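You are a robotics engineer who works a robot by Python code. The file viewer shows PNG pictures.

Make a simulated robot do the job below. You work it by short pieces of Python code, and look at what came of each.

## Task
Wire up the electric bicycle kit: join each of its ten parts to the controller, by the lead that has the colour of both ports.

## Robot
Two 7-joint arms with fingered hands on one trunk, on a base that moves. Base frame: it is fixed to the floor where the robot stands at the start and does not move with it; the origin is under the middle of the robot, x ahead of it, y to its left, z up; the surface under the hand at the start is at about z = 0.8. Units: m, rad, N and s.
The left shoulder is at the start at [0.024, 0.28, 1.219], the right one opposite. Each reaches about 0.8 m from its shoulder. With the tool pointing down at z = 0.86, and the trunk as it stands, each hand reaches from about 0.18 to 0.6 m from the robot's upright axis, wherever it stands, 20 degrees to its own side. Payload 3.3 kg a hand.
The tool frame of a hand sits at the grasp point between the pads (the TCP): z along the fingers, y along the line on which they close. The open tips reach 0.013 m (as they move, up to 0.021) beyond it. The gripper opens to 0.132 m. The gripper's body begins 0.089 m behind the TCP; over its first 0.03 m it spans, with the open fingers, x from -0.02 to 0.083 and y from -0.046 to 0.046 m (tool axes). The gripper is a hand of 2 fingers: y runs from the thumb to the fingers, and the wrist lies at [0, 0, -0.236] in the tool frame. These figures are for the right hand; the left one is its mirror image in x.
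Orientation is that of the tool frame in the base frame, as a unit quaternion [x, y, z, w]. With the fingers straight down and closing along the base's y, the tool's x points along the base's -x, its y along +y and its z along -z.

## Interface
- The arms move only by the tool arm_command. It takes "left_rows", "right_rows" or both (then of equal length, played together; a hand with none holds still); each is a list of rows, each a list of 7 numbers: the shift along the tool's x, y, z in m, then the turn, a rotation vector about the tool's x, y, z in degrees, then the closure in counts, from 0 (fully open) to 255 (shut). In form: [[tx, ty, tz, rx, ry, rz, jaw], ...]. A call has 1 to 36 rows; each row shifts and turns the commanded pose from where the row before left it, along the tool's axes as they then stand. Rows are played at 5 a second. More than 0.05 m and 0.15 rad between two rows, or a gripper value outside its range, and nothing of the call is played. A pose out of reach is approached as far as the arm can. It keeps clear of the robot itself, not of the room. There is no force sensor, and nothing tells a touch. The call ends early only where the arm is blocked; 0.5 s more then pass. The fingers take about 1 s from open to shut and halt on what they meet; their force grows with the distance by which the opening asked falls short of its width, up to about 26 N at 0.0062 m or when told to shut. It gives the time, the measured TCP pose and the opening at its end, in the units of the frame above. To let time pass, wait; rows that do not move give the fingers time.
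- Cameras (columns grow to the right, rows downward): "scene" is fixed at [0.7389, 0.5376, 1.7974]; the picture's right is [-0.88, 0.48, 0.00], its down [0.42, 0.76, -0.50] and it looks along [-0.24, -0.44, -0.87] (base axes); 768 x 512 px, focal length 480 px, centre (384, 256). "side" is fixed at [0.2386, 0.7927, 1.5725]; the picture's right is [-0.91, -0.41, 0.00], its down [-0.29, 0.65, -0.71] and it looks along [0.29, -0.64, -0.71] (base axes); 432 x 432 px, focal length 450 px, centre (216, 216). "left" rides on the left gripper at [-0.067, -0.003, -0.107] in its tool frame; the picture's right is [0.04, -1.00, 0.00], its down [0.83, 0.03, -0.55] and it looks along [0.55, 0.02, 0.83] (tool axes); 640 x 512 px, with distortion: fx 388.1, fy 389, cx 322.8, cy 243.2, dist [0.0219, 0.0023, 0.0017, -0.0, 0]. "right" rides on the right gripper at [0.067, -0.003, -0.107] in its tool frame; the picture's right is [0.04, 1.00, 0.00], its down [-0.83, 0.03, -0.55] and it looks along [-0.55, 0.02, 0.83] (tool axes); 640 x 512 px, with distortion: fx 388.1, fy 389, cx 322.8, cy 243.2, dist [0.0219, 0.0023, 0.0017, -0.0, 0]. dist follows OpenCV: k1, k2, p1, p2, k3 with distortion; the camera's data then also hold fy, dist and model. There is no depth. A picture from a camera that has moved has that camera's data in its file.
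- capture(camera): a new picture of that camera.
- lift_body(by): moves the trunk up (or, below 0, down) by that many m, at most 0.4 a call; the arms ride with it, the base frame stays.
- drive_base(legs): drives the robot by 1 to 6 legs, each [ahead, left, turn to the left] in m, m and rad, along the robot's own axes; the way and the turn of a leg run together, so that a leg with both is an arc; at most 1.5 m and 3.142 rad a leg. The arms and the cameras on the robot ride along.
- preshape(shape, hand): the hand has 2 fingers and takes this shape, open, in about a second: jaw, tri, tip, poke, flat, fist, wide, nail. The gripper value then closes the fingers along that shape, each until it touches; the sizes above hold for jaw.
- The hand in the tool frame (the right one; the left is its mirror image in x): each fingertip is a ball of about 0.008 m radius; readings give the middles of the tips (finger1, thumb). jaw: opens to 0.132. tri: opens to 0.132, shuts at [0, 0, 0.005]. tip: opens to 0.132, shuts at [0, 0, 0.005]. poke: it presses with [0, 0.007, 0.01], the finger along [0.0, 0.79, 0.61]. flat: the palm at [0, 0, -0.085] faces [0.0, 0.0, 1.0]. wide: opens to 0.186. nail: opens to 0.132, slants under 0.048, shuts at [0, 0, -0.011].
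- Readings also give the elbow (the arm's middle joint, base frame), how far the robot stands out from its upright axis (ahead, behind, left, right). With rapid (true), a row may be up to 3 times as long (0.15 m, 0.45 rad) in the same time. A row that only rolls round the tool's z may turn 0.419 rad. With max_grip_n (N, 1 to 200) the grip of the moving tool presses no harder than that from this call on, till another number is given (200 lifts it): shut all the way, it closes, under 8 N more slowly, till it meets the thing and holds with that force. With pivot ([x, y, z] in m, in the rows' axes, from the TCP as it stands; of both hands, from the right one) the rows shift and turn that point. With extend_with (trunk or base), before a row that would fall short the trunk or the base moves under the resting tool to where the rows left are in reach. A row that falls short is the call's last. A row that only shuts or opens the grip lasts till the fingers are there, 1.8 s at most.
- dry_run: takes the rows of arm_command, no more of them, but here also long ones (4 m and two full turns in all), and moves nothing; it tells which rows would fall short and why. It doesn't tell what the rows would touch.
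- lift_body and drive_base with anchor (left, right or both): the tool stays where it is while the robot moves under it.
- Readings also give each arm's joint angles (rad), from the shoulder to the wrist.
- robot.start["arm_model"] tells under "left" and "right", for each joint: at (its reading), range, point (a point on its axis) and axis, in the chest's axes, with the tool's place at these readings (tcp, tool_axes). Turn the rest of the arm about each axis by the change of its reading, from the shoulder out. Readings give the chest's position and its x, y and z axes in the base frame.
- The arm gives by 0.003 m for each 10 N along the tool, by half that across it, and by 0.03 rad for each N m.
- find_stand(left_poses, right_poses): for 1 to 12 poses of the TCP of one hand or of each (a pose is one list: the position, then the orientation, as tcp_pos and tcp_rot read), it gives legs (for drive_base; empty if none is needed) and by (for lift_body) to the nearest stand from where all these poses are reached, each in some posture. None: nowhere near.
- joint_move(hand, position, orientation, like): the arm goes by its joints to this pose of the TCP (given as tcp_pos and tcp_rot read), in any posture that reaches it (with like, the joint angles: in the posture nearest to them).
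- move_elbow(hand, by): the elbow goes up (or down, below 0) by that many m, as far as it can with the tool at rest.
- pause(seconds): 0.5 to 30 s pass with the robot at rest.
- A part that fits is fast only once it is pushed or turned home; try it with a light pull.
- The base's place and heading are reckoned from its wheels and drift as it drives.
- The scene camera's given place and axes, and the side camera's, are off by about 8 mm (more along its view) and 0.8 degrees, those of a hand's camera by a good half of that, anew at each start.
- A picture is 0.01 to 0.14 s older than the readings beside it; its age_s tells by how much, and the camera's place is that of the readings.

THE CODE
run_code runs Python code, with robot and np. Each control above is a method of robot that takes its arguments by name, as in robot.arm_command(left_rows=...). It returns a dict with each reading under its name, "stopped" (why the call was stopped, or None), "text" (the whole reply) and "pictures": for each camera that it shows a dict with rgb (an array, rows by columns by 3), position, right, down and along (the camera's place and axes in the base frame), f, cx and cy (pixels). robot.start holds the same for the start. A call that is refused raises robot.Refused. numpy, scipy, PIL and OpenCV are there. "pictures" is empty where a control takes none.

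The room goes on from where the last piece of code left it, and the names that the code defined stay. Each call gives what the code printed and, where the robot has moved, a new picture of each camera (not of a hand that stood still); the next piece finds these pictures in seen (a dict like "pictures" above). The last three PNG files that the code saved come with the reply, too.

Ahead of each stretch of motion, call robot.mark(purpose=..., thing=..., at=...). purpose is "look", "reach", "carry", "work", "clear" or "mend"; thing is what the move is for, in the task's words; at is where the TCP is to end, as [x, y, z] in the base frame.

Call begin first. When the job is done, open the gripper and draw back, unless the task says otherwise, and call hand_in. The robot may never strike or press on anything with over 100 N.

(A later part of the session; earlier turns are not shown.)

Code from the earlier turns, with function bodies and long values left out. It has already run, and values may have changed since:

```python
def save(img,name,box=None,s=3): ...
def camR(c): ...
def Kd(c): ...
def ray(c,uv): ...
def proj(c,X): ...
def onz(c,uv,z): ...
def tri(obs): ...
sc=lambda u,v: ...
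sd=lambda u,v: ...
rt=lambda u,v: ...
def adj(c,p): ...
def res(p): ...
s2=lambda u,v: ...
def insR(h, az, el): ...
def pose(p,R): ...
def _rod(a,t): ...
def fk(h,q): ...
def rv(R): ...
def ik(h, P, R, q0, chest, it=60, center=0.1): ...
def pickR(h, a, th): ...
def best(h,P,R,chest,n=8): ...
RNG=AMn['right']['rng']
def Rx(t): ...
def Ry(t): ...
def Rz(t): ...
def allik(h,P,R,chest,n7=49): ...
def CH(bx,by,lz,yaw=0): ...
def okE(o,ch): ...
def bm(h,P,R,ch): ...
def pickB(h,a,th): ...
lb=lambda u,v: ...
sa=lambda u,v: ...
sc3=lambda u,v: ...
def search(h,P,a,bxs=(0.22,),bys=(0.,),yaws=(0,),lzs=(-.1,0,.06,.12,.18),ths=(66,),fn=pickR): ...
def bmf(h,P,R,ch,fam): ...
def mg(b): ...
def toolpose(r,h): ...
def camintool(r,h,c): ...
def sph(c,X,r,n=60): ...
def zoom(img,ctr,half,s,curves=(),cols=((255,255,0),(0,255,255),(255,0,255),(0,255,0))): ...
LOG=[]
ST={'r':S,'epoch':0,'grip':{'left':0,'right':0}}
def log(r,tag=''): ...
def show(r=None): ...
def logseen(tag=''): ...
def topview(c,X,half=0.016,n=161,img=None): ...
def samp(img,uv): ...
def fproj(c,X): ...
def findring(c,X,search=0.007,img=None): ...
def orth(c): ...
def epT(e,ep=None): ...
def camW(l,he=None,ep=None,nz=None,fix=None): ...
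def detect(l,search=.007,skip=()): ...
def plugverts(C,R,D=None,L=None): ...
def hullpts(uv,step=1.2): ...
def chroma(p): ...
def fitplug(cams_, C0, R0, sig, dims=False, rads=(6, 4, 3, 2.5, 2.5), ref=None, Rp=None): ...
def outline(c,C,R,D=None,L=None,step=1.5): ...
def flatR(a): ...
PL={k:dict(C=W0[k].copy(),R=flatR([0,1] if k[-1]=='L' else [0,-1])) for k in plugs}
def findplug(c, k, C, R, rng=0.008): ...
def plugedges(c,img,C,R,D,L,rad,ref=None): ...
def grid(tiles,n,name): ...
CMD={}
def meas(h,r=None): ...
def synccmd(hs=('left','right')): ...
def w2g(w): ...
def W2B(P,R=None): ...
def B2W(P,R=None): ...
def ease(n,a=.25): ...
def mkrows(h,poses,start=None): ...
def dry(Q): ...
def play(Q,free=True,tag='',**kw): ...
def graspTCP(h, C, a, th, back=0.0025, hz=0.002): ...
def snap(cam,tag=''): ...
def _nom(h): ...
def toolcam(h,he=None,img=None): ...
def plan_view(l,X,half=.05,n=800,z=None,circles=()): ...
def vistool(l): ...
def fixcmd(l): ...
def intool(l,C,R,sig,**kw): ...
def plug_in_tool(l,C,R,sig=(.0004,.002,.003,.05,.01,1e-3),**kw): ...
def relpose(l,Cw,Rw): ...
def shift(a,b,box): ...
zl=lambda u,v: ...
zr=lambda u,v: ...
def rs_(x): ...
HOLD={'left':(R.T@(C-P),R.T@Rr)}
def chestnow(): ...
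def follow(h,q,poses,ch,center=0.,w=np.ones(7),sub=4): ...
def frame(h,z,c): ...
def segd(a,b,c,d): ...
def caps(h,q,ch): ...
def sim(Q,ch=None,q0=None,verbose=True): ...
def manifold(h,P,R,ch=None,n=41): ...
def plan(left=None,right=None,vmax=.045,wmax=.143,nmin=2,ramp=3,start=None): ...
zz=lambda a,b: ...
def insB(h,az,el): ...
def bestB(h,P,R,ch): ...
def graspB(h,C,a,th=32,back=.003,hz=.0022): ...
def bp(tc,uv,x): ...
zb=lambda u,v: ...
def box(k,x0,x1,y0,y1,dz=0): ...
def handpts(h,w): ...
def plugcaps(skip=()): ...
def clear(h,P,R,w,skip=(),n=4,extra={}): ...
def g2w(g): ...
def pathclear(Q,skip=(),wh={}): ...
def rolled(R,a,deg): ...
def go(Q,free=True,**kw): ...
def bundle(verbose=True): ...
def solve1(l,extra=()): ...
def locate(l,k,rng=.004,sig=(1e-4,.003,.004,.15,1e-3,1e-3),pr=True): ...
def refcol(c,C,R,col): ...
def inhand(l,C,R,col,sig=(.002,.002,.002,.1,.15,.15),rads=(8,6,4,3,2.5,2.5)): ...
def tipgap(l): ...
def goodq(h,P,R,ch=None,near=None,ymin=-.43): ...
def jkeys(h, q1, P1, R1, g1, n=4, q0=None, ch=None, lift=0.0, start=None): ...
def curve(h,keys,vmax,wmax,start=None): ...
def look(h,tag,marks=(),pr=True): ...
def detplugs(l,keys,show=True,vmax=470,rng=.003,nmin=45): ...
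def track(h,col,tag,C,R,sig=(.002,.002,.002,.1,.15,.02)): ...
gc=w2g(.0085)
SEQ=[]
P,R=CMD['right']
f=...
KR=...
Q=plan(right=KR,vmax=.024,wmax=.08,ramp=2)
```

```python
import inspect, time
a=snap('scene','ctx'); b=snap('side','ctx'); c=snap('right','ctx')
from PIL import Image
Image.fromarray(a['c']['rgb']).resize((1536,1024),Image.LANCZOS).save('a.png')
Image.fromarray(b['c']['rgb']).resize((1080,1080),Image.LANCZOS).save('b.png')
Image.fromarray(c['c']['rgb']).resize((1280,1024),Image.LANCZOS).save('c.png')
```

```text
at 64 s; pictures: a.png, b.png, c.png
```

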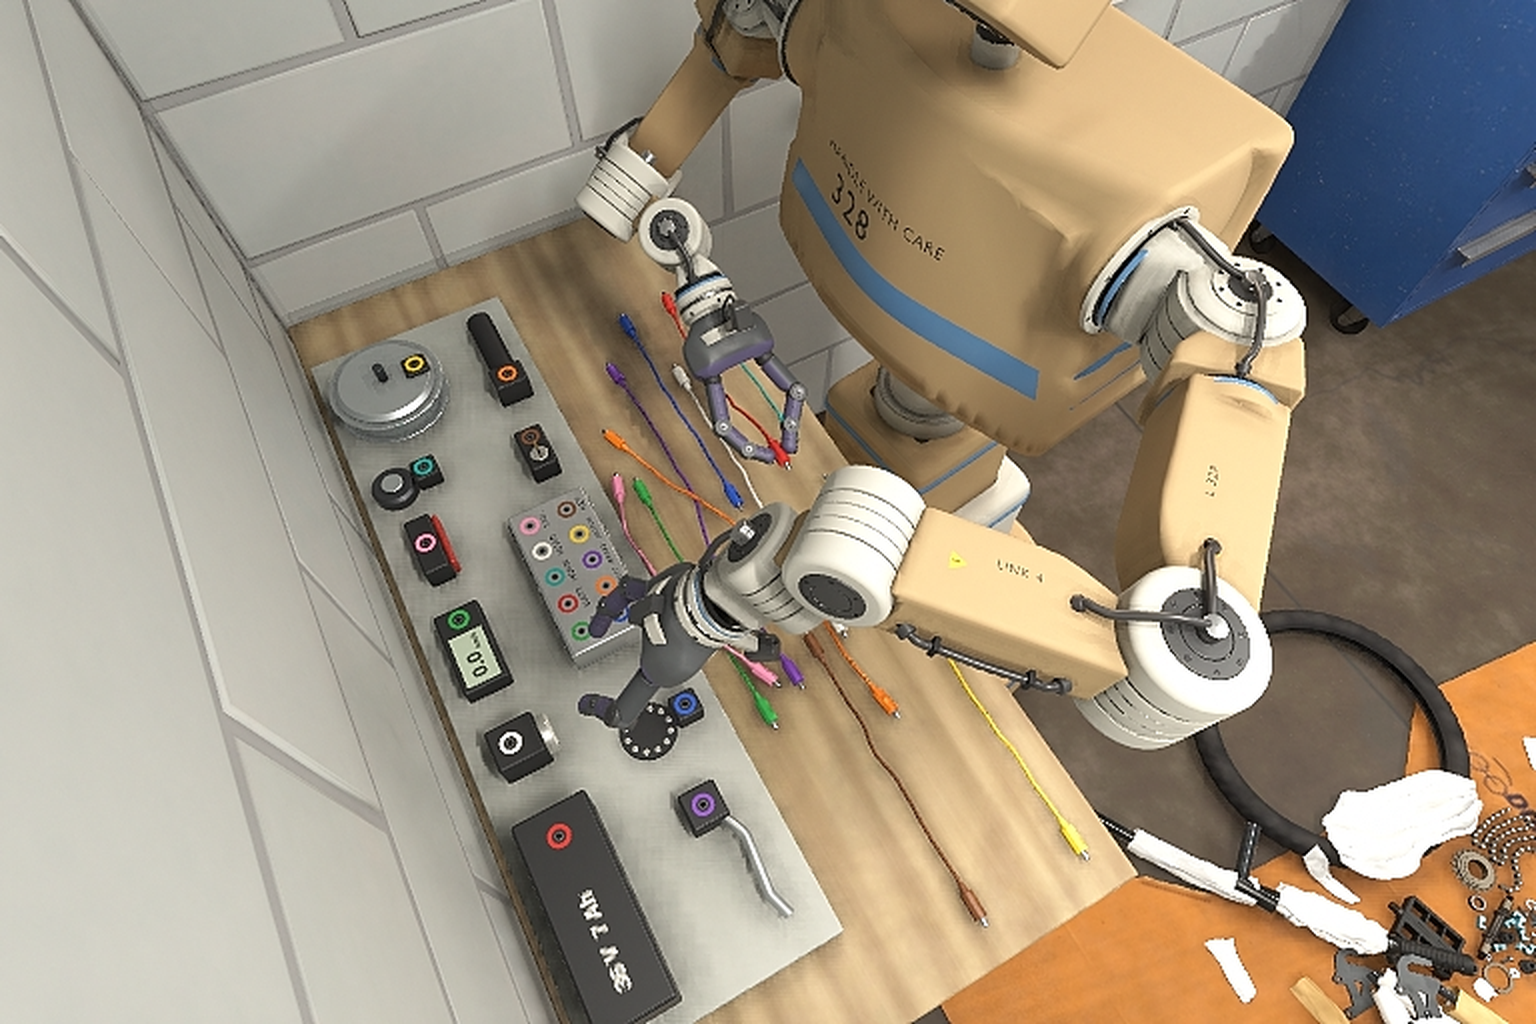

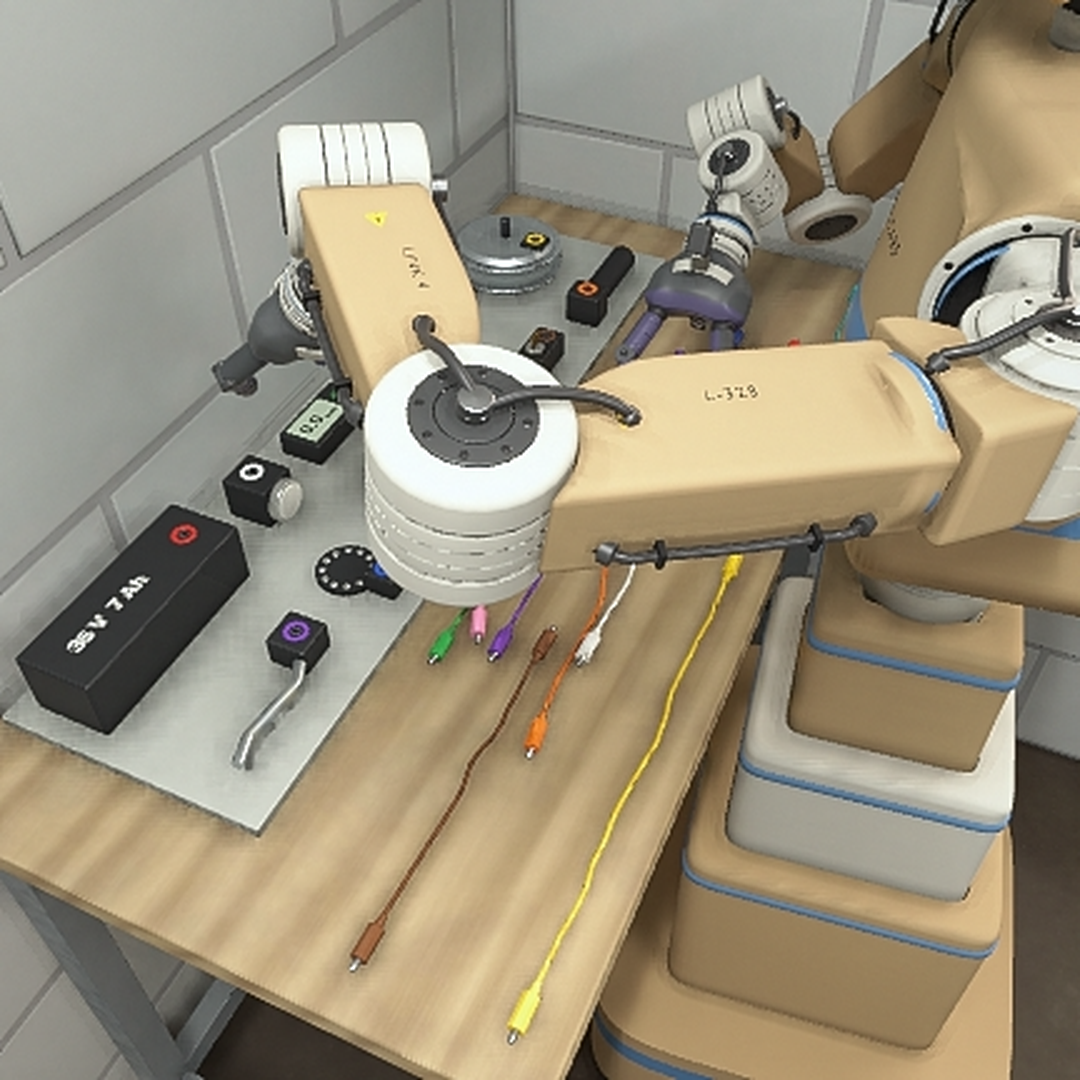

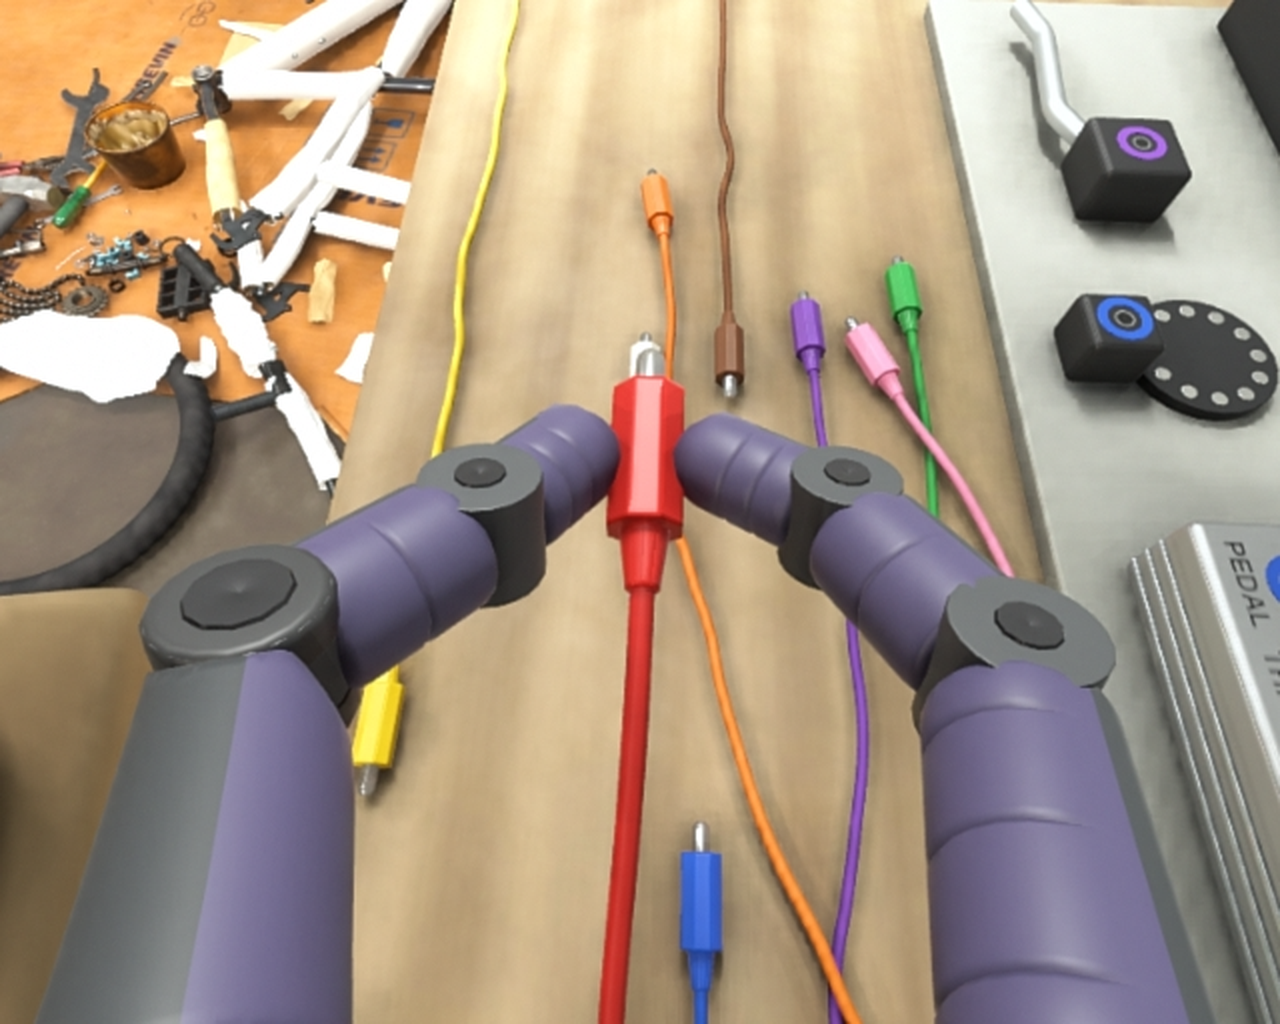

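```python
for i,(P,R,g) in enumerate(Q['right']):
    print(i,np.round(P,3),'z',np.round(R[:,2],2),'plug axis',np.round(R@f['R'][:,2],2),'cam',np.round(R[:,0],2),round(g,1))
sim(Q)
print(PL['red_R']['C'],PL['red_L']['C'])
print({k:np.round(v['C'],3).tolist() for k,v in PL.items()})
print(RNG)
print(ST['r']['text'][-2500:])
```

```text
0 [0.464 0.072 0.976] z [-0.    0.88 -0.47] plug axis [-0.02  1.    0.03] cam [-0.03  0.47  0.88] 238.6
1 [0.464 0.082 0.988] z [ 0.    0.88 -0.48] plug axis [-0.05  1.    0.02] cam [-0.09  0.48  0.87] 238.6
2 [0.464 0.094 1.003] z [ 0.    0.87 -0.48] plug axis [-0.08  1.    0.01] cam [-0.17  0.48  0.86] 238.6
3 [0.465 0.105 1.02 ] z [ 0.01  0.87 -0.49] plug axis [-0.12  0.99  0.  ] cam [-0.25  0.47  0.84] 238.6
4 [0.466 0.116 1.037] z [ 0.02  0.87 -0.49] plug axis [-0.15  0.99 -0.01] cam [-0.32  0.47  0.82] 238.6
5 [0.467 0.125 1.056] z [ 0.03  0.87 -0.49] plug axis [-0.17  0.98 -0.02] cam [-0.39  0.46  0.8 ] 238.6
6 [0.469 0.132 1.077] z [ 0.04  0.88 -0.48] plug axis [-0.2   0.98 -0.03] cam [-0.46  0.44  0.77] 238.6
7 [0.471 0.137 1.099] z [ 0.06  0.88 -0.46] plug axis [-0.22  0.98 -0.03] cam [-0.53  0.42  0.74] 238.6
8 [0.473 0.14  1.122] z [ 0.07  0.89 -0.44] plug axis [-0.24  0.97 -0.03] cam [-0.59  0.39  0.71] 238.6
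9 [0.477 0.143 1.145] z [ 0.07  0.9  -0.42] plug axis [-0.26  0.96 -0.03] cam [-0.65  0.36  0.67] 238.6
10 [0.48  0.146 1.168] z [ 0.08  0.92 -0.4 ] plug axis [-0.29  0.96 -0.03] cam [-0.7   0.33  0.63] 238.6
11 [0.485 0.148 1.191] z [ 0.08  0.92 -0.37] plug axis [-0.3   0.95 -0.03] cam [-0.74  0.3   0.59] 238.6
12 [0.491 0.149 1.214] z [ 0.09  0.93 -0.35] plug axis [-0.31  0.95 -0.03] cam [-0.78  0.29  0.55] 238.6
13 [0.498 0.15  1.236] z [ 0.11  0.94 -0.33] plug axis [-0.31  0.95 -0.04] cam [-0.81  0.28  0.51] 238.6
14 [0.509 0.15  1.257] z [ 0.15  0.93 -0.32] plug axis [-0.29  0.96 -0.05] cam [-0.84  0.3   0.46] 238.6
15 [0.523 0.148 1.275] z [ 0.19  0.93 -0.31] plug axis [-0.26  0.96 -0.06] cam [-0.85  0.32  0.42] 238.6
16 [0.54  0.147 1.291] z [ 0.23  0.93 -0.3 ] plug axis [-0.23  0.97 -0.07] cam [-0.86  0.34  0.37] 238.6
17 [0.559 0.144 1.305] z [ 0.27  0.92 -0.29] plug axis [-0.2   0.98 -0.08] cam [-0.87  0.36  0.33] 238.6
18 [0.578 0.141 1.318] z [ 0.31  0.91 -0.28] plug axis [-0.17  0.98 -0.09] cam [-0.88  0.38  0.29] 238.6
19 [0.599 0.138 1.329] z [ 0.34  0.9  -0.26] plug axis [-0.14  0.98 -0.1 ] cam [-0.88  0.41  0.25] 238.6
20 [0.62  0.134 1.338] z [ 0.38  0.89 -0.25] plug axis [-0.11  0.99 -0.11] cam [-0.87  0.44  0.21] 238.6
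21 [0.641 0.13  1.346] z [ 0.42  0.88 -0.23] plug axis [-0.07  0.99 -0.12] cam [-0.87  0.46  0.18] 238.6
22 [0.663 0.126 1.353] z [ 0.46  0.86 -0.22] plug axis [-0.04  0.99 -0.12] cam [-0.86  0.49  0.14] 238.6
23 [0.681 0.122 1.358] z [ 0.49  0.85 -0.21] plug axis [-0.01  0.99 -0.12] cam [-0.85  0.51  0.11] 238.6
24 [0.69 0.12 1.36] z [ 0.5   0.84 -0.2 ] plug axis [ 0.01  0.99 -0.13] cam [-0.85  0.53  0.1 ] 238.6
right rows 25 err 0.0000 margin 0.09 (row 7 q7) end [1.89, 0.33, -1.07, 1.67, -0.92, -0.31, 2.11] elbow y -0.35..-0.27 zmin 0.99
arm gap min 0.096 at row 15, end 0.174
[ 0.41996063 -0.30707512  0.80635794] [0.41851903 0.11254064 0.80638281]
{'teal_R': [0.381, -0.449, 0.806], 'teal_L': [0.38, -0.048, 0.806], 'yellow_R': [0.377, 0.054, 0.806], 'yellow_L': [0.377, 0.518, 0.806], 'red_R': [0.42, -0.307, 0.806], 'red_L': [0.419, 0.113, 0.806], 'white_R': [0.461, -0.185, 0.806], 'white_L': [0.461, 0.204, 0.806], 'blue_R': [0.486, -0.297, 0.806], 'blue_L': [0.486, 0.006, 0.806], 'purple_R': [0.534, -0.228, 0.806], 'purple_L': [0.533, 0.232, 0.806], 'orange_R': [0.576, -0.136, 0.806], 'orange_L': [0.464, 0.308, 0.806], 'green_R': [0.579, -0.052, 0.806], 'green_L': [0.58, 0.259, 0.806], 'pink_R': [0.602, -0.074, 0.806], 'pink_L': [0.562, 0.22, 0.806], 'brown_R': [0.498, 0.215, 0.806], 'brown_L': [0.498, 0.52, 0.806]}
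[[-1.15192  2.96706]
 [-0.40143  2.56563]
 [-2.56563  2.56563]
 [ 0.03491  2.51327]
 [-1.46608  1.46608]
 [-2.00713  2.00713]
 [-3.00197  3.00197]]
t: 63.3
left_tcp_pos: [0.7201, 0.2194, 1.0402]
left_tcp_rot: [0.908, -0.243, 0.329, 0.09]
left_width: 0.0492
left_shape: jaw
left_fingertips: [[0.0004, 0.0322, 0.0047], [-0.0002, -0.033, 0.005]]
left_joint angles: [1.651, 0.651, -1.4, 1.716, -1.122, -0.192, 0.363]
left_elbow: [0.4186, 0.465, 1.2401]
right_tcp_pos: [0.4642, 0.0644, 0.9708]
right_tcp_rot: [0.607, 0.606, 0.363, -0.365]
right_width: 0.0119
right_shape: jaw
right_fingertips: [[0.0, 0.011, 0.0044], [0.0, -0.0126, 0.0039]]
right_joint angles: [0.48, 0.394, -0.642, 2.346, -1.241, -0.443, 2.777]
right_elbow: [0.4227, -0.3526, 0.9827]
right joints allow a turn about the tool's z of: [0.175, -5.76]
trunk travel left (down, up): [-0.5, 0.261]
robot x, y, heading: [0.2114, -0.0001, 0.131]
stands out: [0.574, 0.301, 0.502, 0.446]
chest position: [0.2178, -0.0004, 1.2198]
chest axes: [[0.9904, 0.1362, -0.0233], [-0.1363, 0.9907, -0.0004], [0.023, 0.0035, 0.9997]]
at 64 s; pictures: none, as the robot has not moved
```

```python
robot.mark(purpose='carry',thing='red lead',at=[0.69,0.12,1.36])
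QQ=Q; SEQ.clear()
f=track('right','red','start',f['C'],f['R'])
r=go({'right':QQ['right'][:9]},free=False)
f=track('right','red','row9',f['C'],f['R'])
grid(SEQ,2,'a.png')
```

```text
start      off(up,side,along) [-2.2 -0.6  0.9] theta 30.3 yaw -0.0 117 0.12 w 0.0119 [[11.0, 4.4], [-12.6, 3.9]]
right meas-cmd mm [ 1.8 -1.7 -1.1] mrad [ 2.9  9.3 -2.2] w 0.0119 q [1.31, 0.2, -0.95, 2.32, -1.22, -0.46, 2.94]
row9       off(up,side,along) [-1.7 -0.5  0.7] theta 30.5 yaw 0.3 111 0.11 w 0.0119 [[11.0, 4.4], [-12.6, 3.9]]
at 67 s; pictures: scene, right, side, a.png
```

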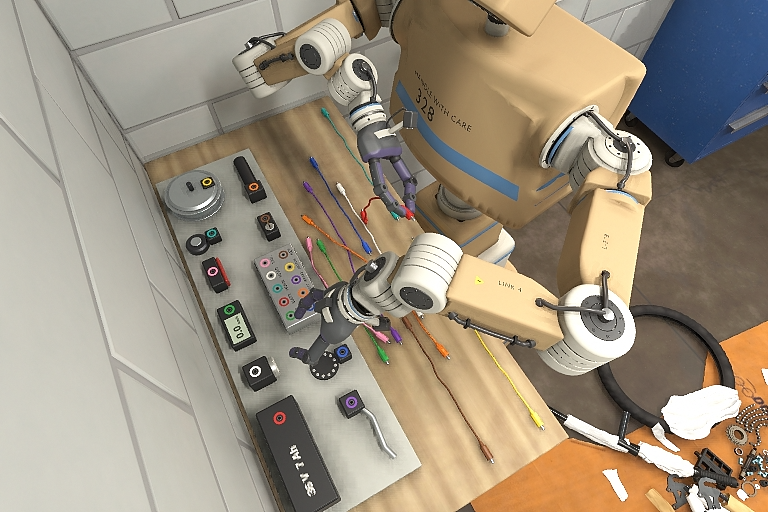

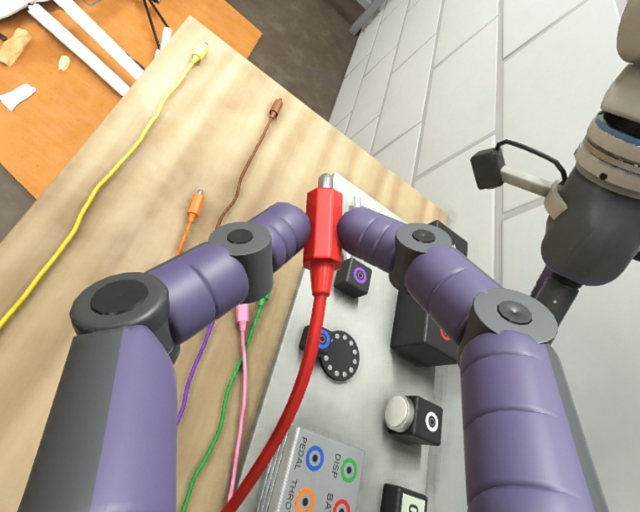

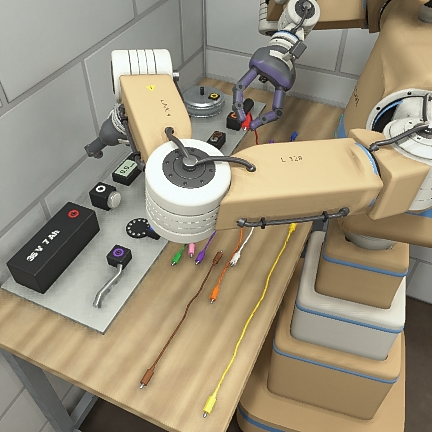

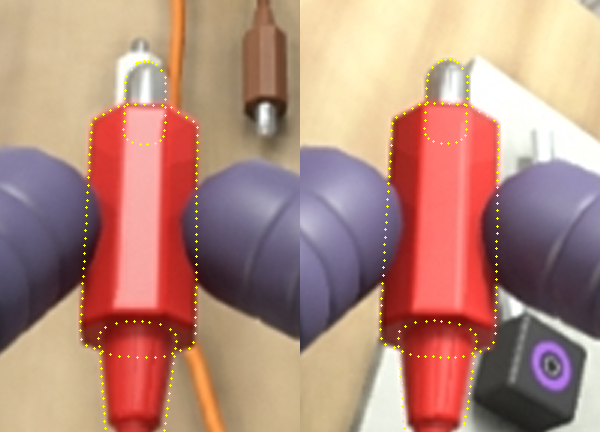

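```python
r=go({'right':QQ['right'][9:17]},free=False)
f=track('right','red','row17',f['C'],f['R'])
grid(SEQ,3,'a.png')
```

```text
right meas-cmd mm [ 1.9 -2.5 -1.6] mrad [ 0.2  7.  -2.1] w 0.01 q [1.69, 0.19, -0.77, 2.05, -1.26, -0.33, 2.59]
row17      off(up,side,along) [-3.2 -0.4  1.6] theta 49.4 yaw 4.7 113 0.13 w 0.01 [[11.6, 5.0], [-13.2, 5.0]]
at 71 s; pictures: scene, right, side, a.png
```

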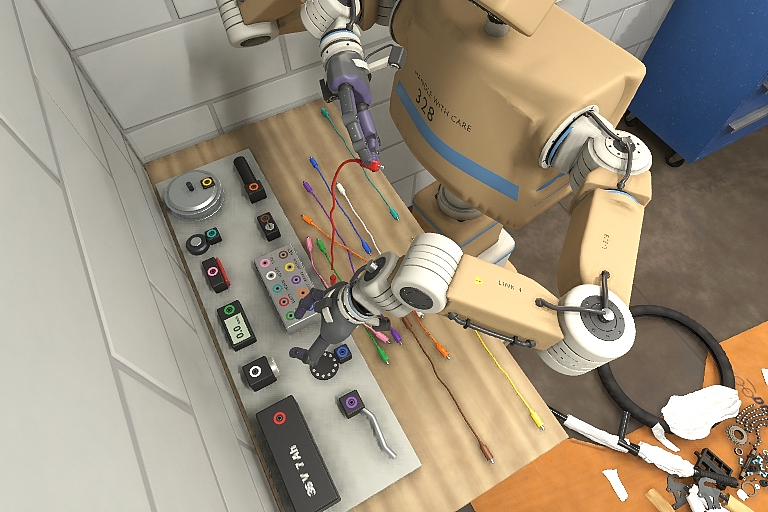

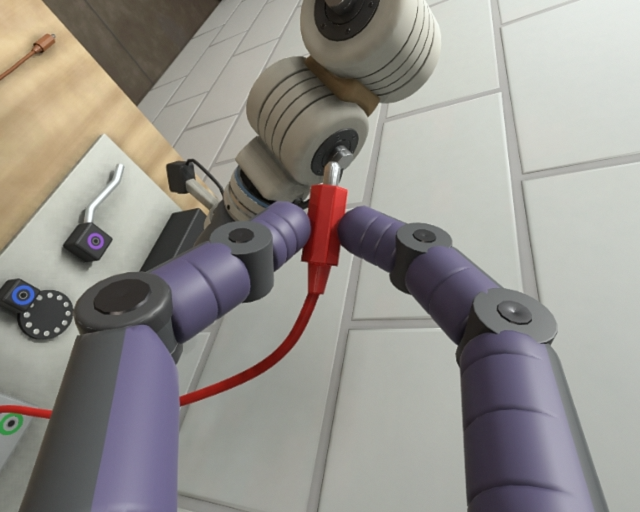

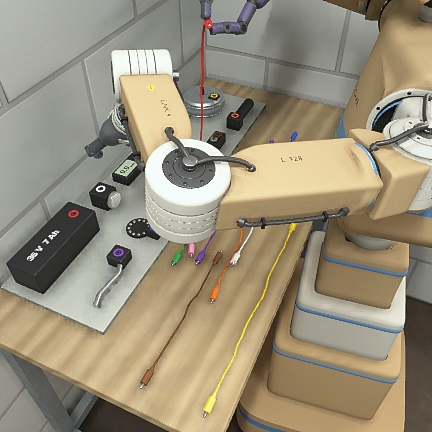

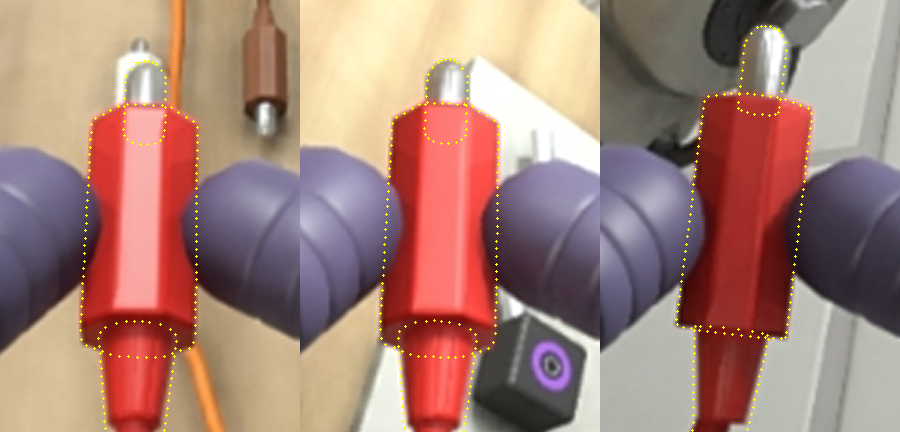

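```python
for i in range(2):
    time.sleep(.8); f=track('right','red','rest%d'%i,f['C'],f['R'])
a=snap('scene','hang'); b=snap('side','hang'); c=snap('left','hang')
save(a['c']['rgb'],'a.png',(280,130,420,320),6)
save(c['c']['rgb'],'b.png',None,1.5)
grid(SEQ,5,'c.png')
print(r['text'][-1500:])
for l in LOG[-40:]:
    if l['cam']=='right': print(l['tag'],l['r']['t'] if 't' in l['r'] else '',l['r']['right_width'],l['r']['right_fingertips'])
```

```text
rest0      off(up,side,along) [-3.5 -0.2  2.2] theta 49.7 yaw 3.1 43 0.49 w 0.01 [[11.6, 5.0], [-13.2, 5.0]]
rest1      off(up,side,along) [-4.  -0.4  2.3] theta 49.6 yaw 3.7 44 0.45 w 0.01 [[11.6, 5.0], [-13.2, 5.0]]
t: 71.2
left_tcp_pos: [0.7201, 0.2199, 1.0401]
left_tcp_rot: [0.908, -0.243, 0.328, 0.09]
left_width: 0.0492
left_shape: jaw
left_fingertips: [[0.0004, 0.0322, 0.0047], [-0.0002, -0.033, 0.005]]
left_joint angles: [1.66, 0.651, -1.398, 1.717, -1.129, -0.187, 0.368]
left_elbow: [0.4203, 0.466, 1.2402]
right_tcp_pos: [0.542, 0.1441, 1.2896]
right_tcp_rot: [0.259, 0.764, 0.589, -0.049]
right_width: 0.01
right_shape: jaw
right_fingertips: [[0.0003, 0.0116, 0.005], [-0.0007, -0.0132, 0.005]]
right_joint angles: [1.693, 0.187, -0.771, 2.051, -1.257, -0.332, 2.592]
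right_elbow: [0.5576, -0.2696, 1.2628]
right joints allow a turn about the tool's z of: [0.349, -5.76]
trunk travel left (down, up): [-0.5, 0.261]
robot x, y, heading: [0.2115, -0.0001, 0.131]
stands out: [0.574, 0.301, 0.503, 0.382]
chest position: [0.2176, 0.0017, 1.2156]
chest axes: [[0.9904, 0.1362, -0.0244], [-0.1363, 0.9907, -0.0008], [0.024, 0.0041, 0.9997]]
after drop 21.5 0.0511 [[0.0003, 0.0333, 0.0052], [0.0, -0.034, 0.0037]]
nails jaw 24.6 0.0511 [[0.0003, 0.0333, 0.0052], [0.0, -0.034, 0.0037]]
nails nail 28.1 0.0511 [[0.0003, 0.0333, 0.0052], [0.0, -0.034, 0.0037]]
wait 34.8 0.0512 [[0.0003, 0.0333, 0.0052], [0.0, -0.034, 0.0037]]
drop2 49.3 0.0512 [[0.0003, 0.0333, 0.0052], [0.0, -0.034, 0.0037]]
hover red_L 56.1 0.0202 [[0.0001, 0.0188, 0.0056], [0.0001, -0.0188, 0.0053]]
at red_L 57.3 0.0183 [[-0.0003, 0.0168, 0.0049], [0.0001, -0.0185, 0.005]]
open 57.3 0.0183 [[-0.0003, 0.0168, 0.0049], [0.0001, -0.0185, 0.005]]
closed 58.2 0.0131 [[0.0007, 0.0099, 0.0031], [0.0, -0.0115, 0.0025]]
up 1cm 59.1 0.0124 [[0.0, 0.011, 0.0044], [0.0, -0.0126, 0.0039]]
z+0.04 60.2 0.0123 [[0.0, 0.011, 0.0044], [0.0, -0.0126, 0.0039]]
z+0.09 61.7 0.012 [[0.0, 0.011, 0.0044], [0.0, -0.0126, 0.0039]]
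z+0.15 63.3 0.0119 [[0.0, 0.011, 0.0044], [0.0, -0.0126, 0.0039]]
ctx 63.3 0.0119 [[0.0, 0.011, 0.0044], [0.0, -0.0126, 0.0039]]
start 63.3 0.0119 [[0.0, 0.011, 0.0044], [0.0, -0.0126, 0.0039]]
row9 66.7 0.0119 [[0.0, 0.011, 0.0044], [0.0, -0.0126, 0.0039]]
row17 71.2 0.01 [[0.0003, 0.0116, 0.005], [-0.0007, -0.0132, 0.005]]
rest0 71.2 0.01 [[0.0003, 0.0116, 0.005], [-0.0007, -0.0132, 0.005]]
rest1 71.2 0.01 [[0.0003, 0.0116, 0.005], [-0.0007, -0.0132, 0.005]]
at 73 s; pictures: a.png, b.png, c.png
```

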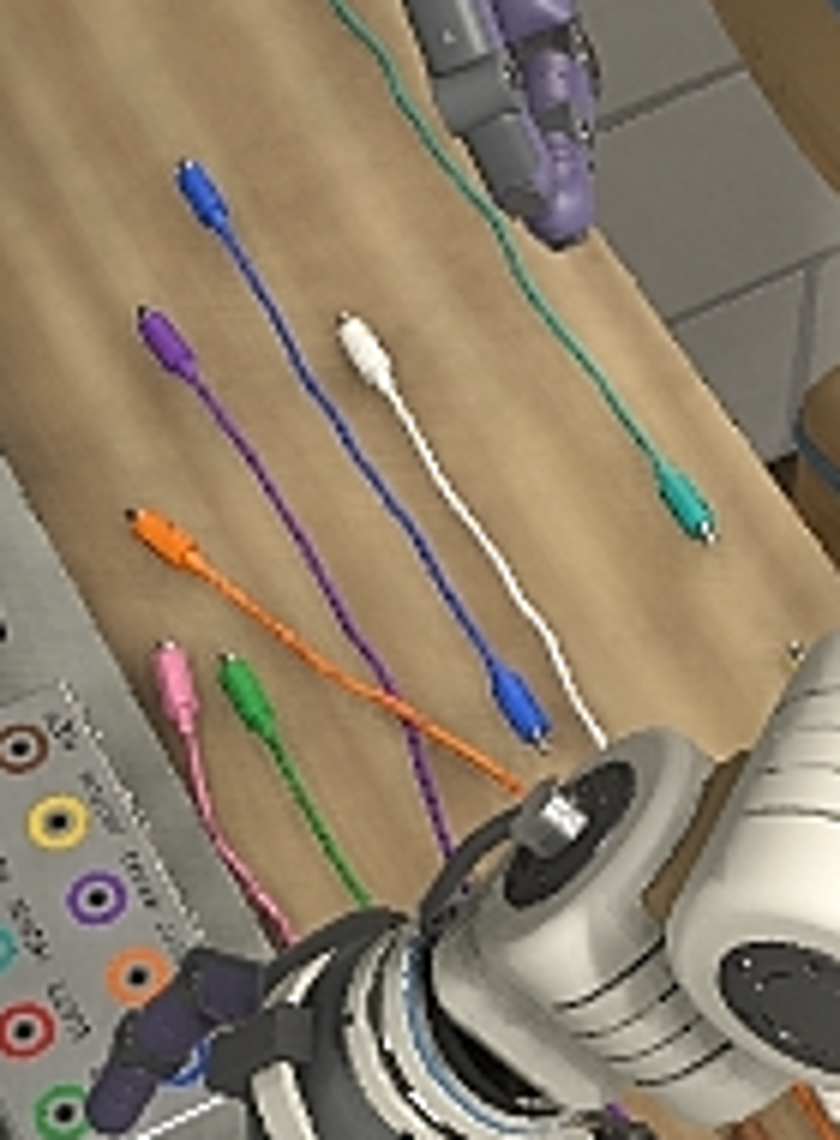

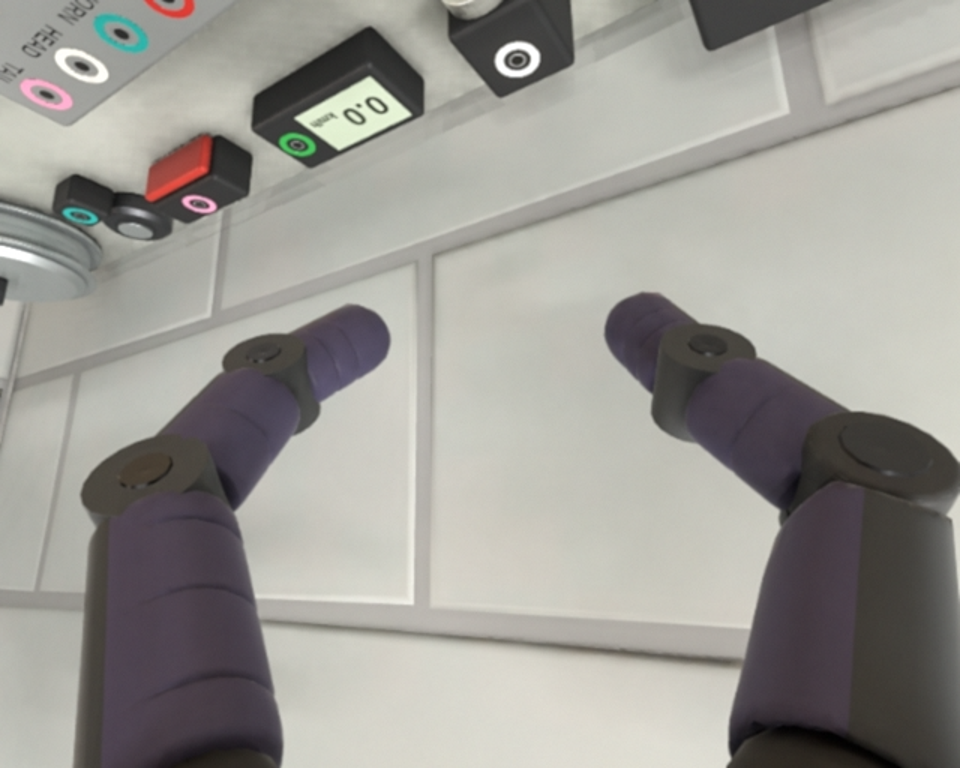

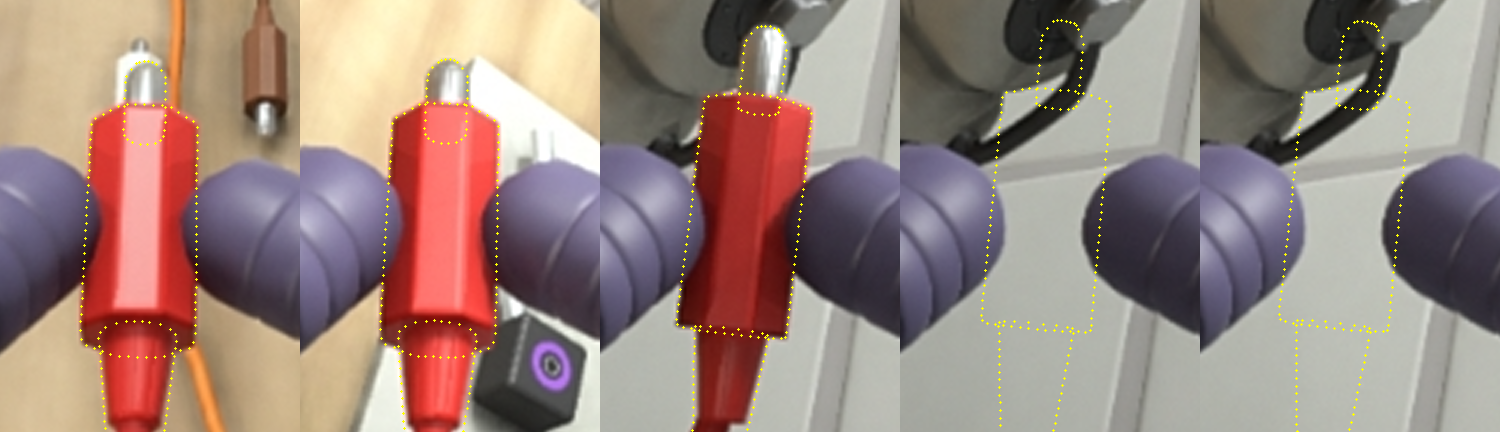

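```python
a=snap('scene','drop3'); b=snap('side','drop3'); c=snap('right','drop3')
save(a['c']['rgb'],'a.png',None,2)
save(b['c']['rgb'],'b.png',None,2.5)
save(c['c']['rgb'],'c.png',None,1.5)
```

```text
at 73 s; pictures: a.png, b.png, c.png
```

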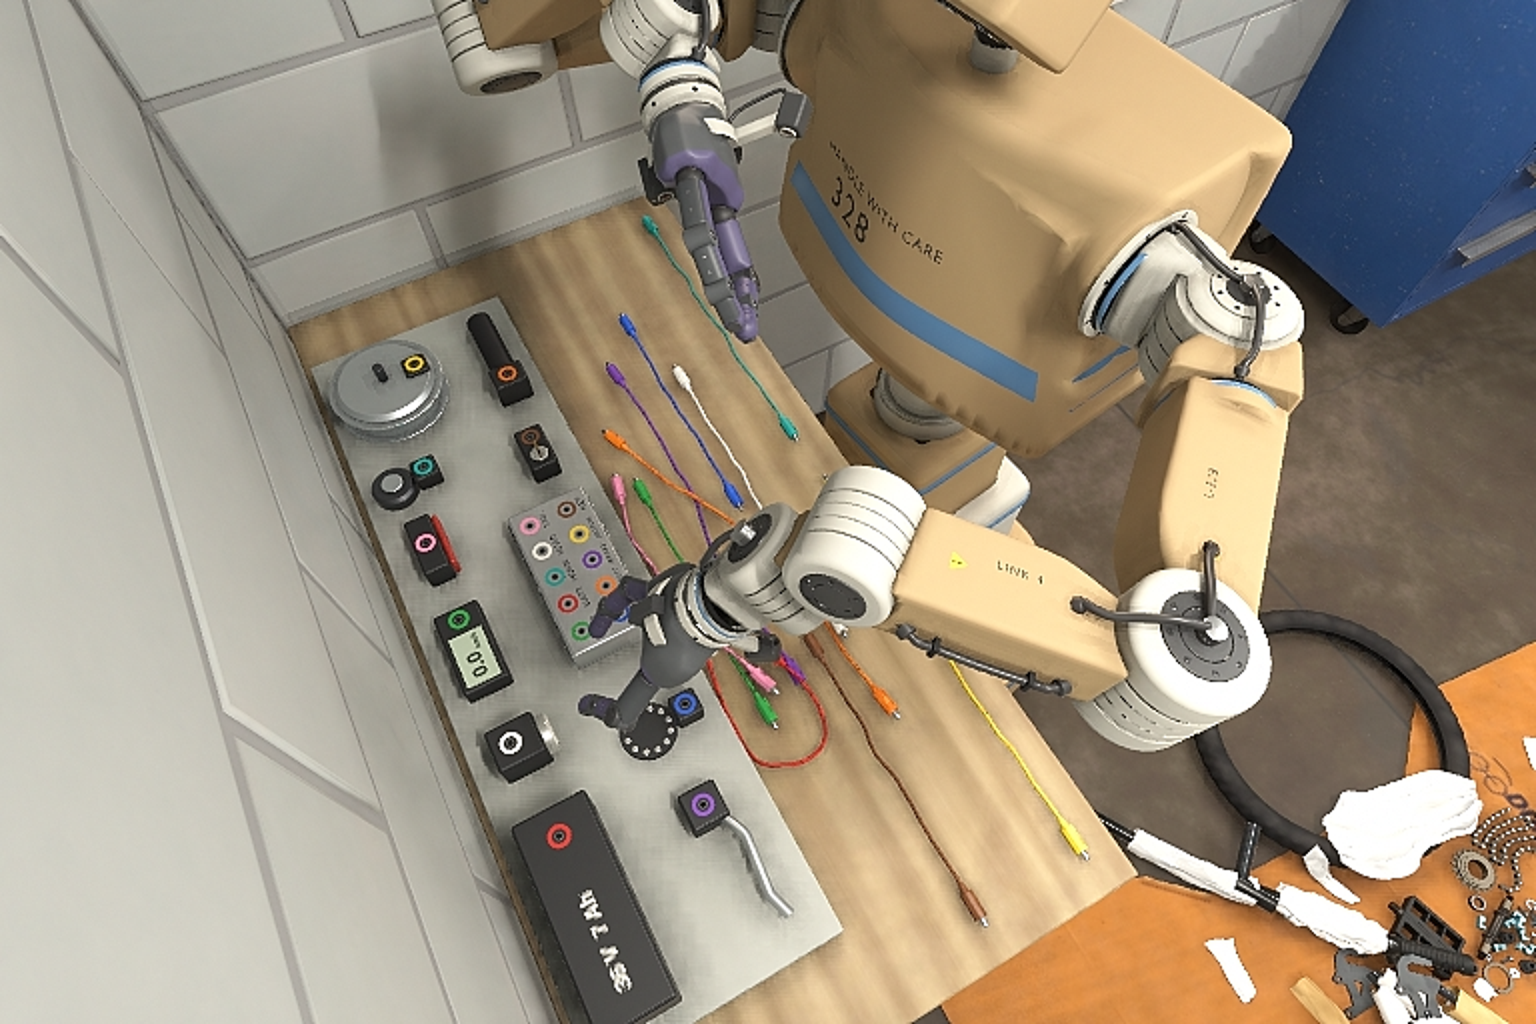

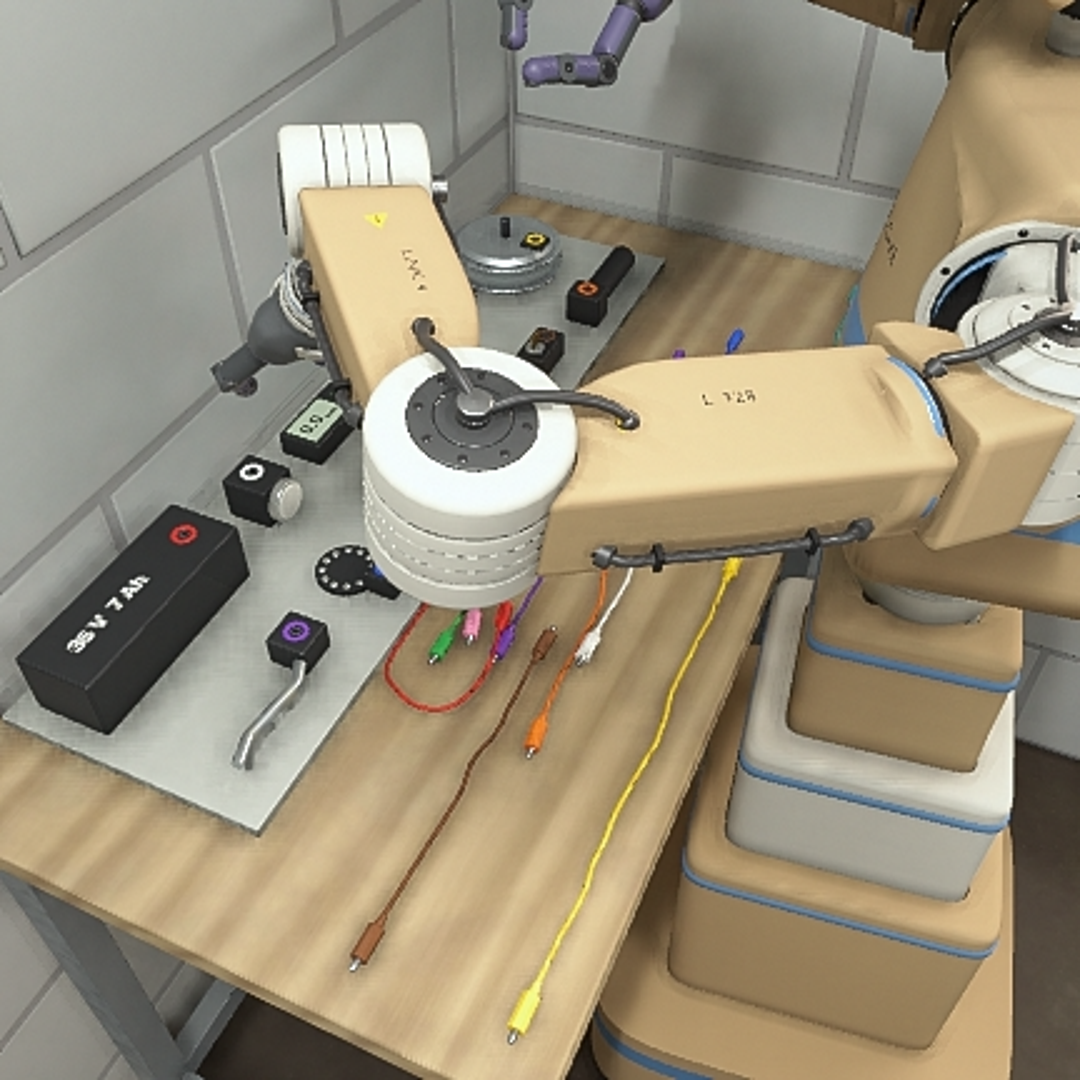

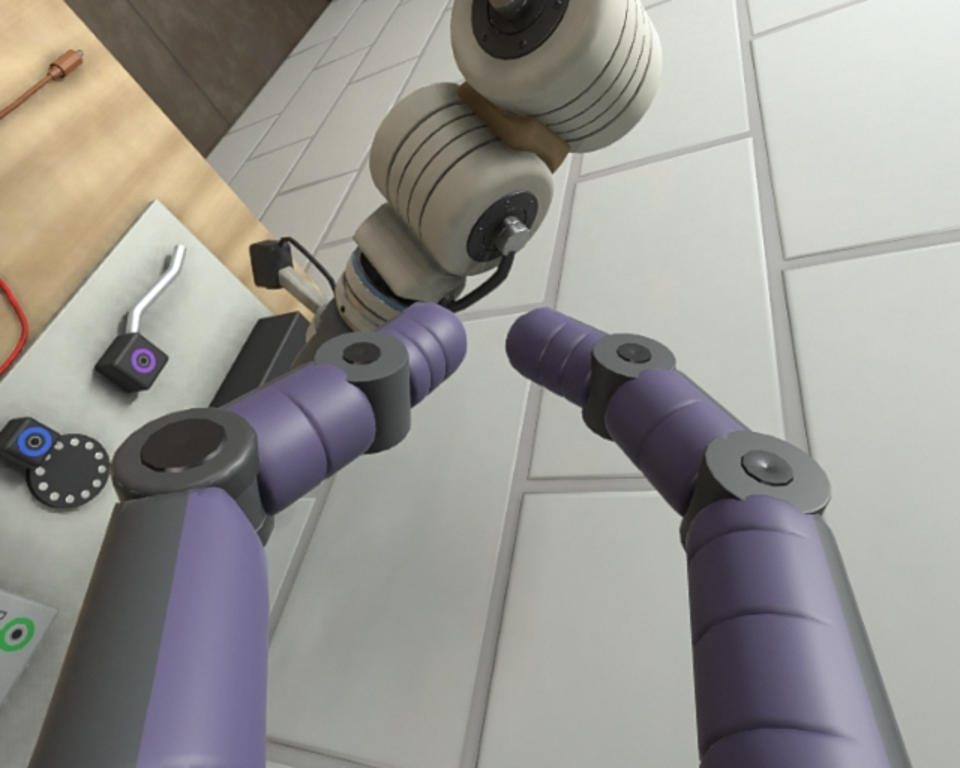

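```python
for i,l in enumerate(LOG): 
    if l['cam'] in('left','right') or 'nail' in l['tag']: print(i,l['cam'],l['tag'],l['r'].get('t'),l['r'].get('left_shape'),l['r'].get(l['cam']+'_width'),l['r'].get(l['cam']+'_fingertips'))
print(list(seen.keys()))
```

```text
1 right start 0.0 jaw 0.1319 [[-0.0006, 0.0742, 0.0049], [0.0006, -0.074, 0.0048]]
2 left start 0.0 jaw 0.1322 [[0.0002, 0.0738, 0.0049], [-0.0007, -0.0743, 0.0053]]
5 right drive 3.7 jaw 0.1319 [[-0.0006, 0.0742, 0.0049], [0.0006, -0.074, 0.0048]]
6 left drive 3.7 jaw 0.1322 [[0.0002, 0.0738, 0.0049], [-0.0007, -0.0743, 0.0053]]
8 left hover pink_R 7.4 jaw 0.0251 [[-0.0003, 0.0196, 0.0055], [0.0, -0.0196, 0.0047]]
9 left at pink_R 10.1 jaw 0.0153 [[0.0005, 0.0104, 0.0033], [-0.0003, -0.0123, 0.0032]]
10 left above pink_R 11.0 jaw 0.0145 [[0.0001, 0.0147, 0.0044], [-0.0001, -0.016, 0.0047]]
11 left at pink_R 2 11.7 jaw 0.0165 [[-0.0001, 0.0158, 0.0056], [0.0002, -0.0163, 0.0044]]
12 left at pink_R 3 12.7 jaw 0.0138 [[-0.0003, 0.0162, 0.005], [0.0001, -0.0154, 0.005]]
13 left closed pink_R 13.4 jaw 0.0078 [[0.0, 0.0124, 0.005], [-0.0004, -0.0116, 0.0052]]
14 left lifted pink_R 14.5 jaw 0.006 [[-0.0008, 0.0069, 0.0041], [0.0004, -0.0073, 0.002]]
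15 right watch 14.5 jaw 0.1319 [[-0.0006, 0.0742, 0.0049], [0.0006, -0.074, 0.0048]]
18 left lifted 2 14.5 jaw 0.006 [[-0.0008, 0.0069, 0.0041], [0.0004, -0.0073, 0.002]]
19 right after drop 21.5 jaw 0.0511 [[0.0003, 0.0333, 0.0052], [0.0, -0.034, 0.0037]]
22 left after drop 21.5 jaw 0.0 [[-0.0003, 0.0052, 0.0051], [0.0005, -0.0038, 0.0032]]
23 right nails jaw 24.6 jaw 0.0511 [[0.0003, 0.0333, 0.0052], [0.0, -0.034, 0.0037]]
24 left nails jaw 24.6 jaw 0.0127 [[0.0001, 0.0153, 0.0039], [0.0001, -0.0144, 0.0046]]
25 scene nails jaw 24.6 jaw None None
26 right nails nail 28.1 nail 0.0511 [[0.0003, 0.0333, 0.0052], [0.0, -0.034, 0.0037]]
27 left nails nail 28.1 nail 0.0205 [[-0.0008, 0.0153, -0.0113], [-0.0001, -0.0192, -0.0114]]
28 left hover pink_R b 34.8 jaw 0.0131 [[0.0004, 0.0139, 0.0053], [-0.0002, -0.0152, 0.0053]]
29 right wait 34.8 jaw 0.0512 [[0.0003, 0.0333, 0.0052], [0.0, -0.034, 0.0037]]
30 left dragged 37.6 jaw 0.0 [[-0.0005, 0.006, 0.0053], [0.0008, -0.005, 0.0044]]
31 left at pink_R c 39.5 jaw 0.0149 [[-0.0003, 0.014, 0.0053], [-0.0004, -0.0169, 0.0043]]
32 left closed 40.2 jaw 0.0097 [[-0.0008, 0.0128, 0.005], [0.0002, -0.0131, 0.0038]]
33 left lifted 41.3 jaw 0.0097 [[0.0002, 0.0106, 0.005], [-0.0003, -0.0136, 0.0048]]
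34 left held 2s 43.5 jaw 0.0097 [[0.0002, 0.0106, 0.005], [-0.0003, -0.0136, 0.0048]]
37 right drop2 49.3 jaw 0.0512 [[0.0003, 0.0333, 0.0052], [0.0, -0.034, 0.0037]]
38 left drop2 49.3 jaw 0.0002 [[-0.0001, 0.0053, 0.0053], [0.0002, -0.0065, 0.0044]]
39 right hover red_L 56.1 jaw 0.0202 [[0.0001, 0.0188, 0.0056], [0.0001, -0.0188, 0.0053]]
40 right at red_L 57.3 jaw 0.0183 [[-0.0003, 0.0168, 0.0049], [0.0001, -0.0185, 0.005]]
41 right open 57.3 jaw 0.0183 [[-0.0003, 0.0168, 0.0049], [0.0001, -0.0185, 0.005]]
42 right closed 58.2 jaw 0.0131 [[0.0007, 0.0099, 0.0031], [0.0, -0.0115, 0.0025]]
43 right up 1cm 59.1 jaw 0.0124 [[0.0, 0.011, 0.0044], [0.0, -0.0126, 0.0039]]
44 right z+0.04 60.2 jaw 0.0123 [[0.0, 0.011, 0.0044], [0.0, -0.0126, 0.0039]]
45 right z+0.09 61.7 jaw 0.012 [[0.0, 0.011, 0.0044], [0.0, -0.0126, 0.0039]]
46 right z+0.15 63.3 jaw 0.0119 [[0.0, 0.011, 0.0044], [0.0, -0.0126, 0.0039]]
49 right ctx 63.3 jaw 0.0119 [[0.0, 0.011, 0.0044], [0.0, -0.0126, 0.0039]]
50 right start 63.3 jaw 0.0119 [[0.0, 0.011, 0.0044], [0.0, -0.0126, 0.0039]]
51 right row9 66.7 jaw 0.0119 [[0.0, 0.011, 0.0044], [0.0, -0.0126, 0.0039]]
52 right row17 71.2 jaw 0.01 [[0.0003, 0.0116, 0.005], [-0.0007, -0.0132, 0.005]]
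53 right rest0 71.2 jaw 0.01 [[0.0003, 0.0116, 0.005], [-0.0007, -0.0132, 0.005]]
54 right rest1 71.2 jaw 0.01 [[0.0003, 0.0116, 0.005], [-0.0007, -0.0132, 0.005]]
57 left hang 71.2 jaw 0.0492 [[0.0004, 0.0322, 0.0047], [-0.0002, -0.033, 0.005]]
60 right drop3 71.2 jaw 0.01 [[0.0003, 0.0116, 0.005], [-0.0007, -0.0132, 0.005]]
['scene', 'right', 'left', 'side']
at 73 s; pictures: none, as the robot has not moved
```

```python
tl=[zoom(LOG[i]['c']['rgb'],(325,240),(130,70),3) for i in (24,27,14,22)]
grid(tl,2,'a.png')
tl=[zoom(LOG[i]['c']['rgb'],(325,235),(70,75),3) for i in (41,42,43,46,51,52,53)]+[zoom(seen['right']['rgb'],(325,235),(70,75),3)]
grid(tl,4,'b.png')
tl=[zoom(LOG[i]['c']['rgb'],(322,235),(70,75),3) for i in (12,13,14,31,32,33,34,38)]
grid(tl,4,'c.png')
print({k:v for k,v in seen['right'].items() if k!='rgb'})
```

```text
{'position': array([0.4597, 0.0681, 1.3475]), 'right': array([0.418 , 0.186 , 0.8892]), 'down': array([ 0.605 , -0.7872, -0.1197]), 'along': array([ 0.6777,  0.5879, -0.4416]), 'f': 388.1, 'cx': 322.8, 'cy': 243.2, 'fy': 389.0, 'dist': array([ 0.0219,  0.0023,  0.0017, -0.    ,  0.    ]), 'model': 'radial', 'age_s': 0.11}
at 73 s; pictures: a.png, b.png, c.png
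```

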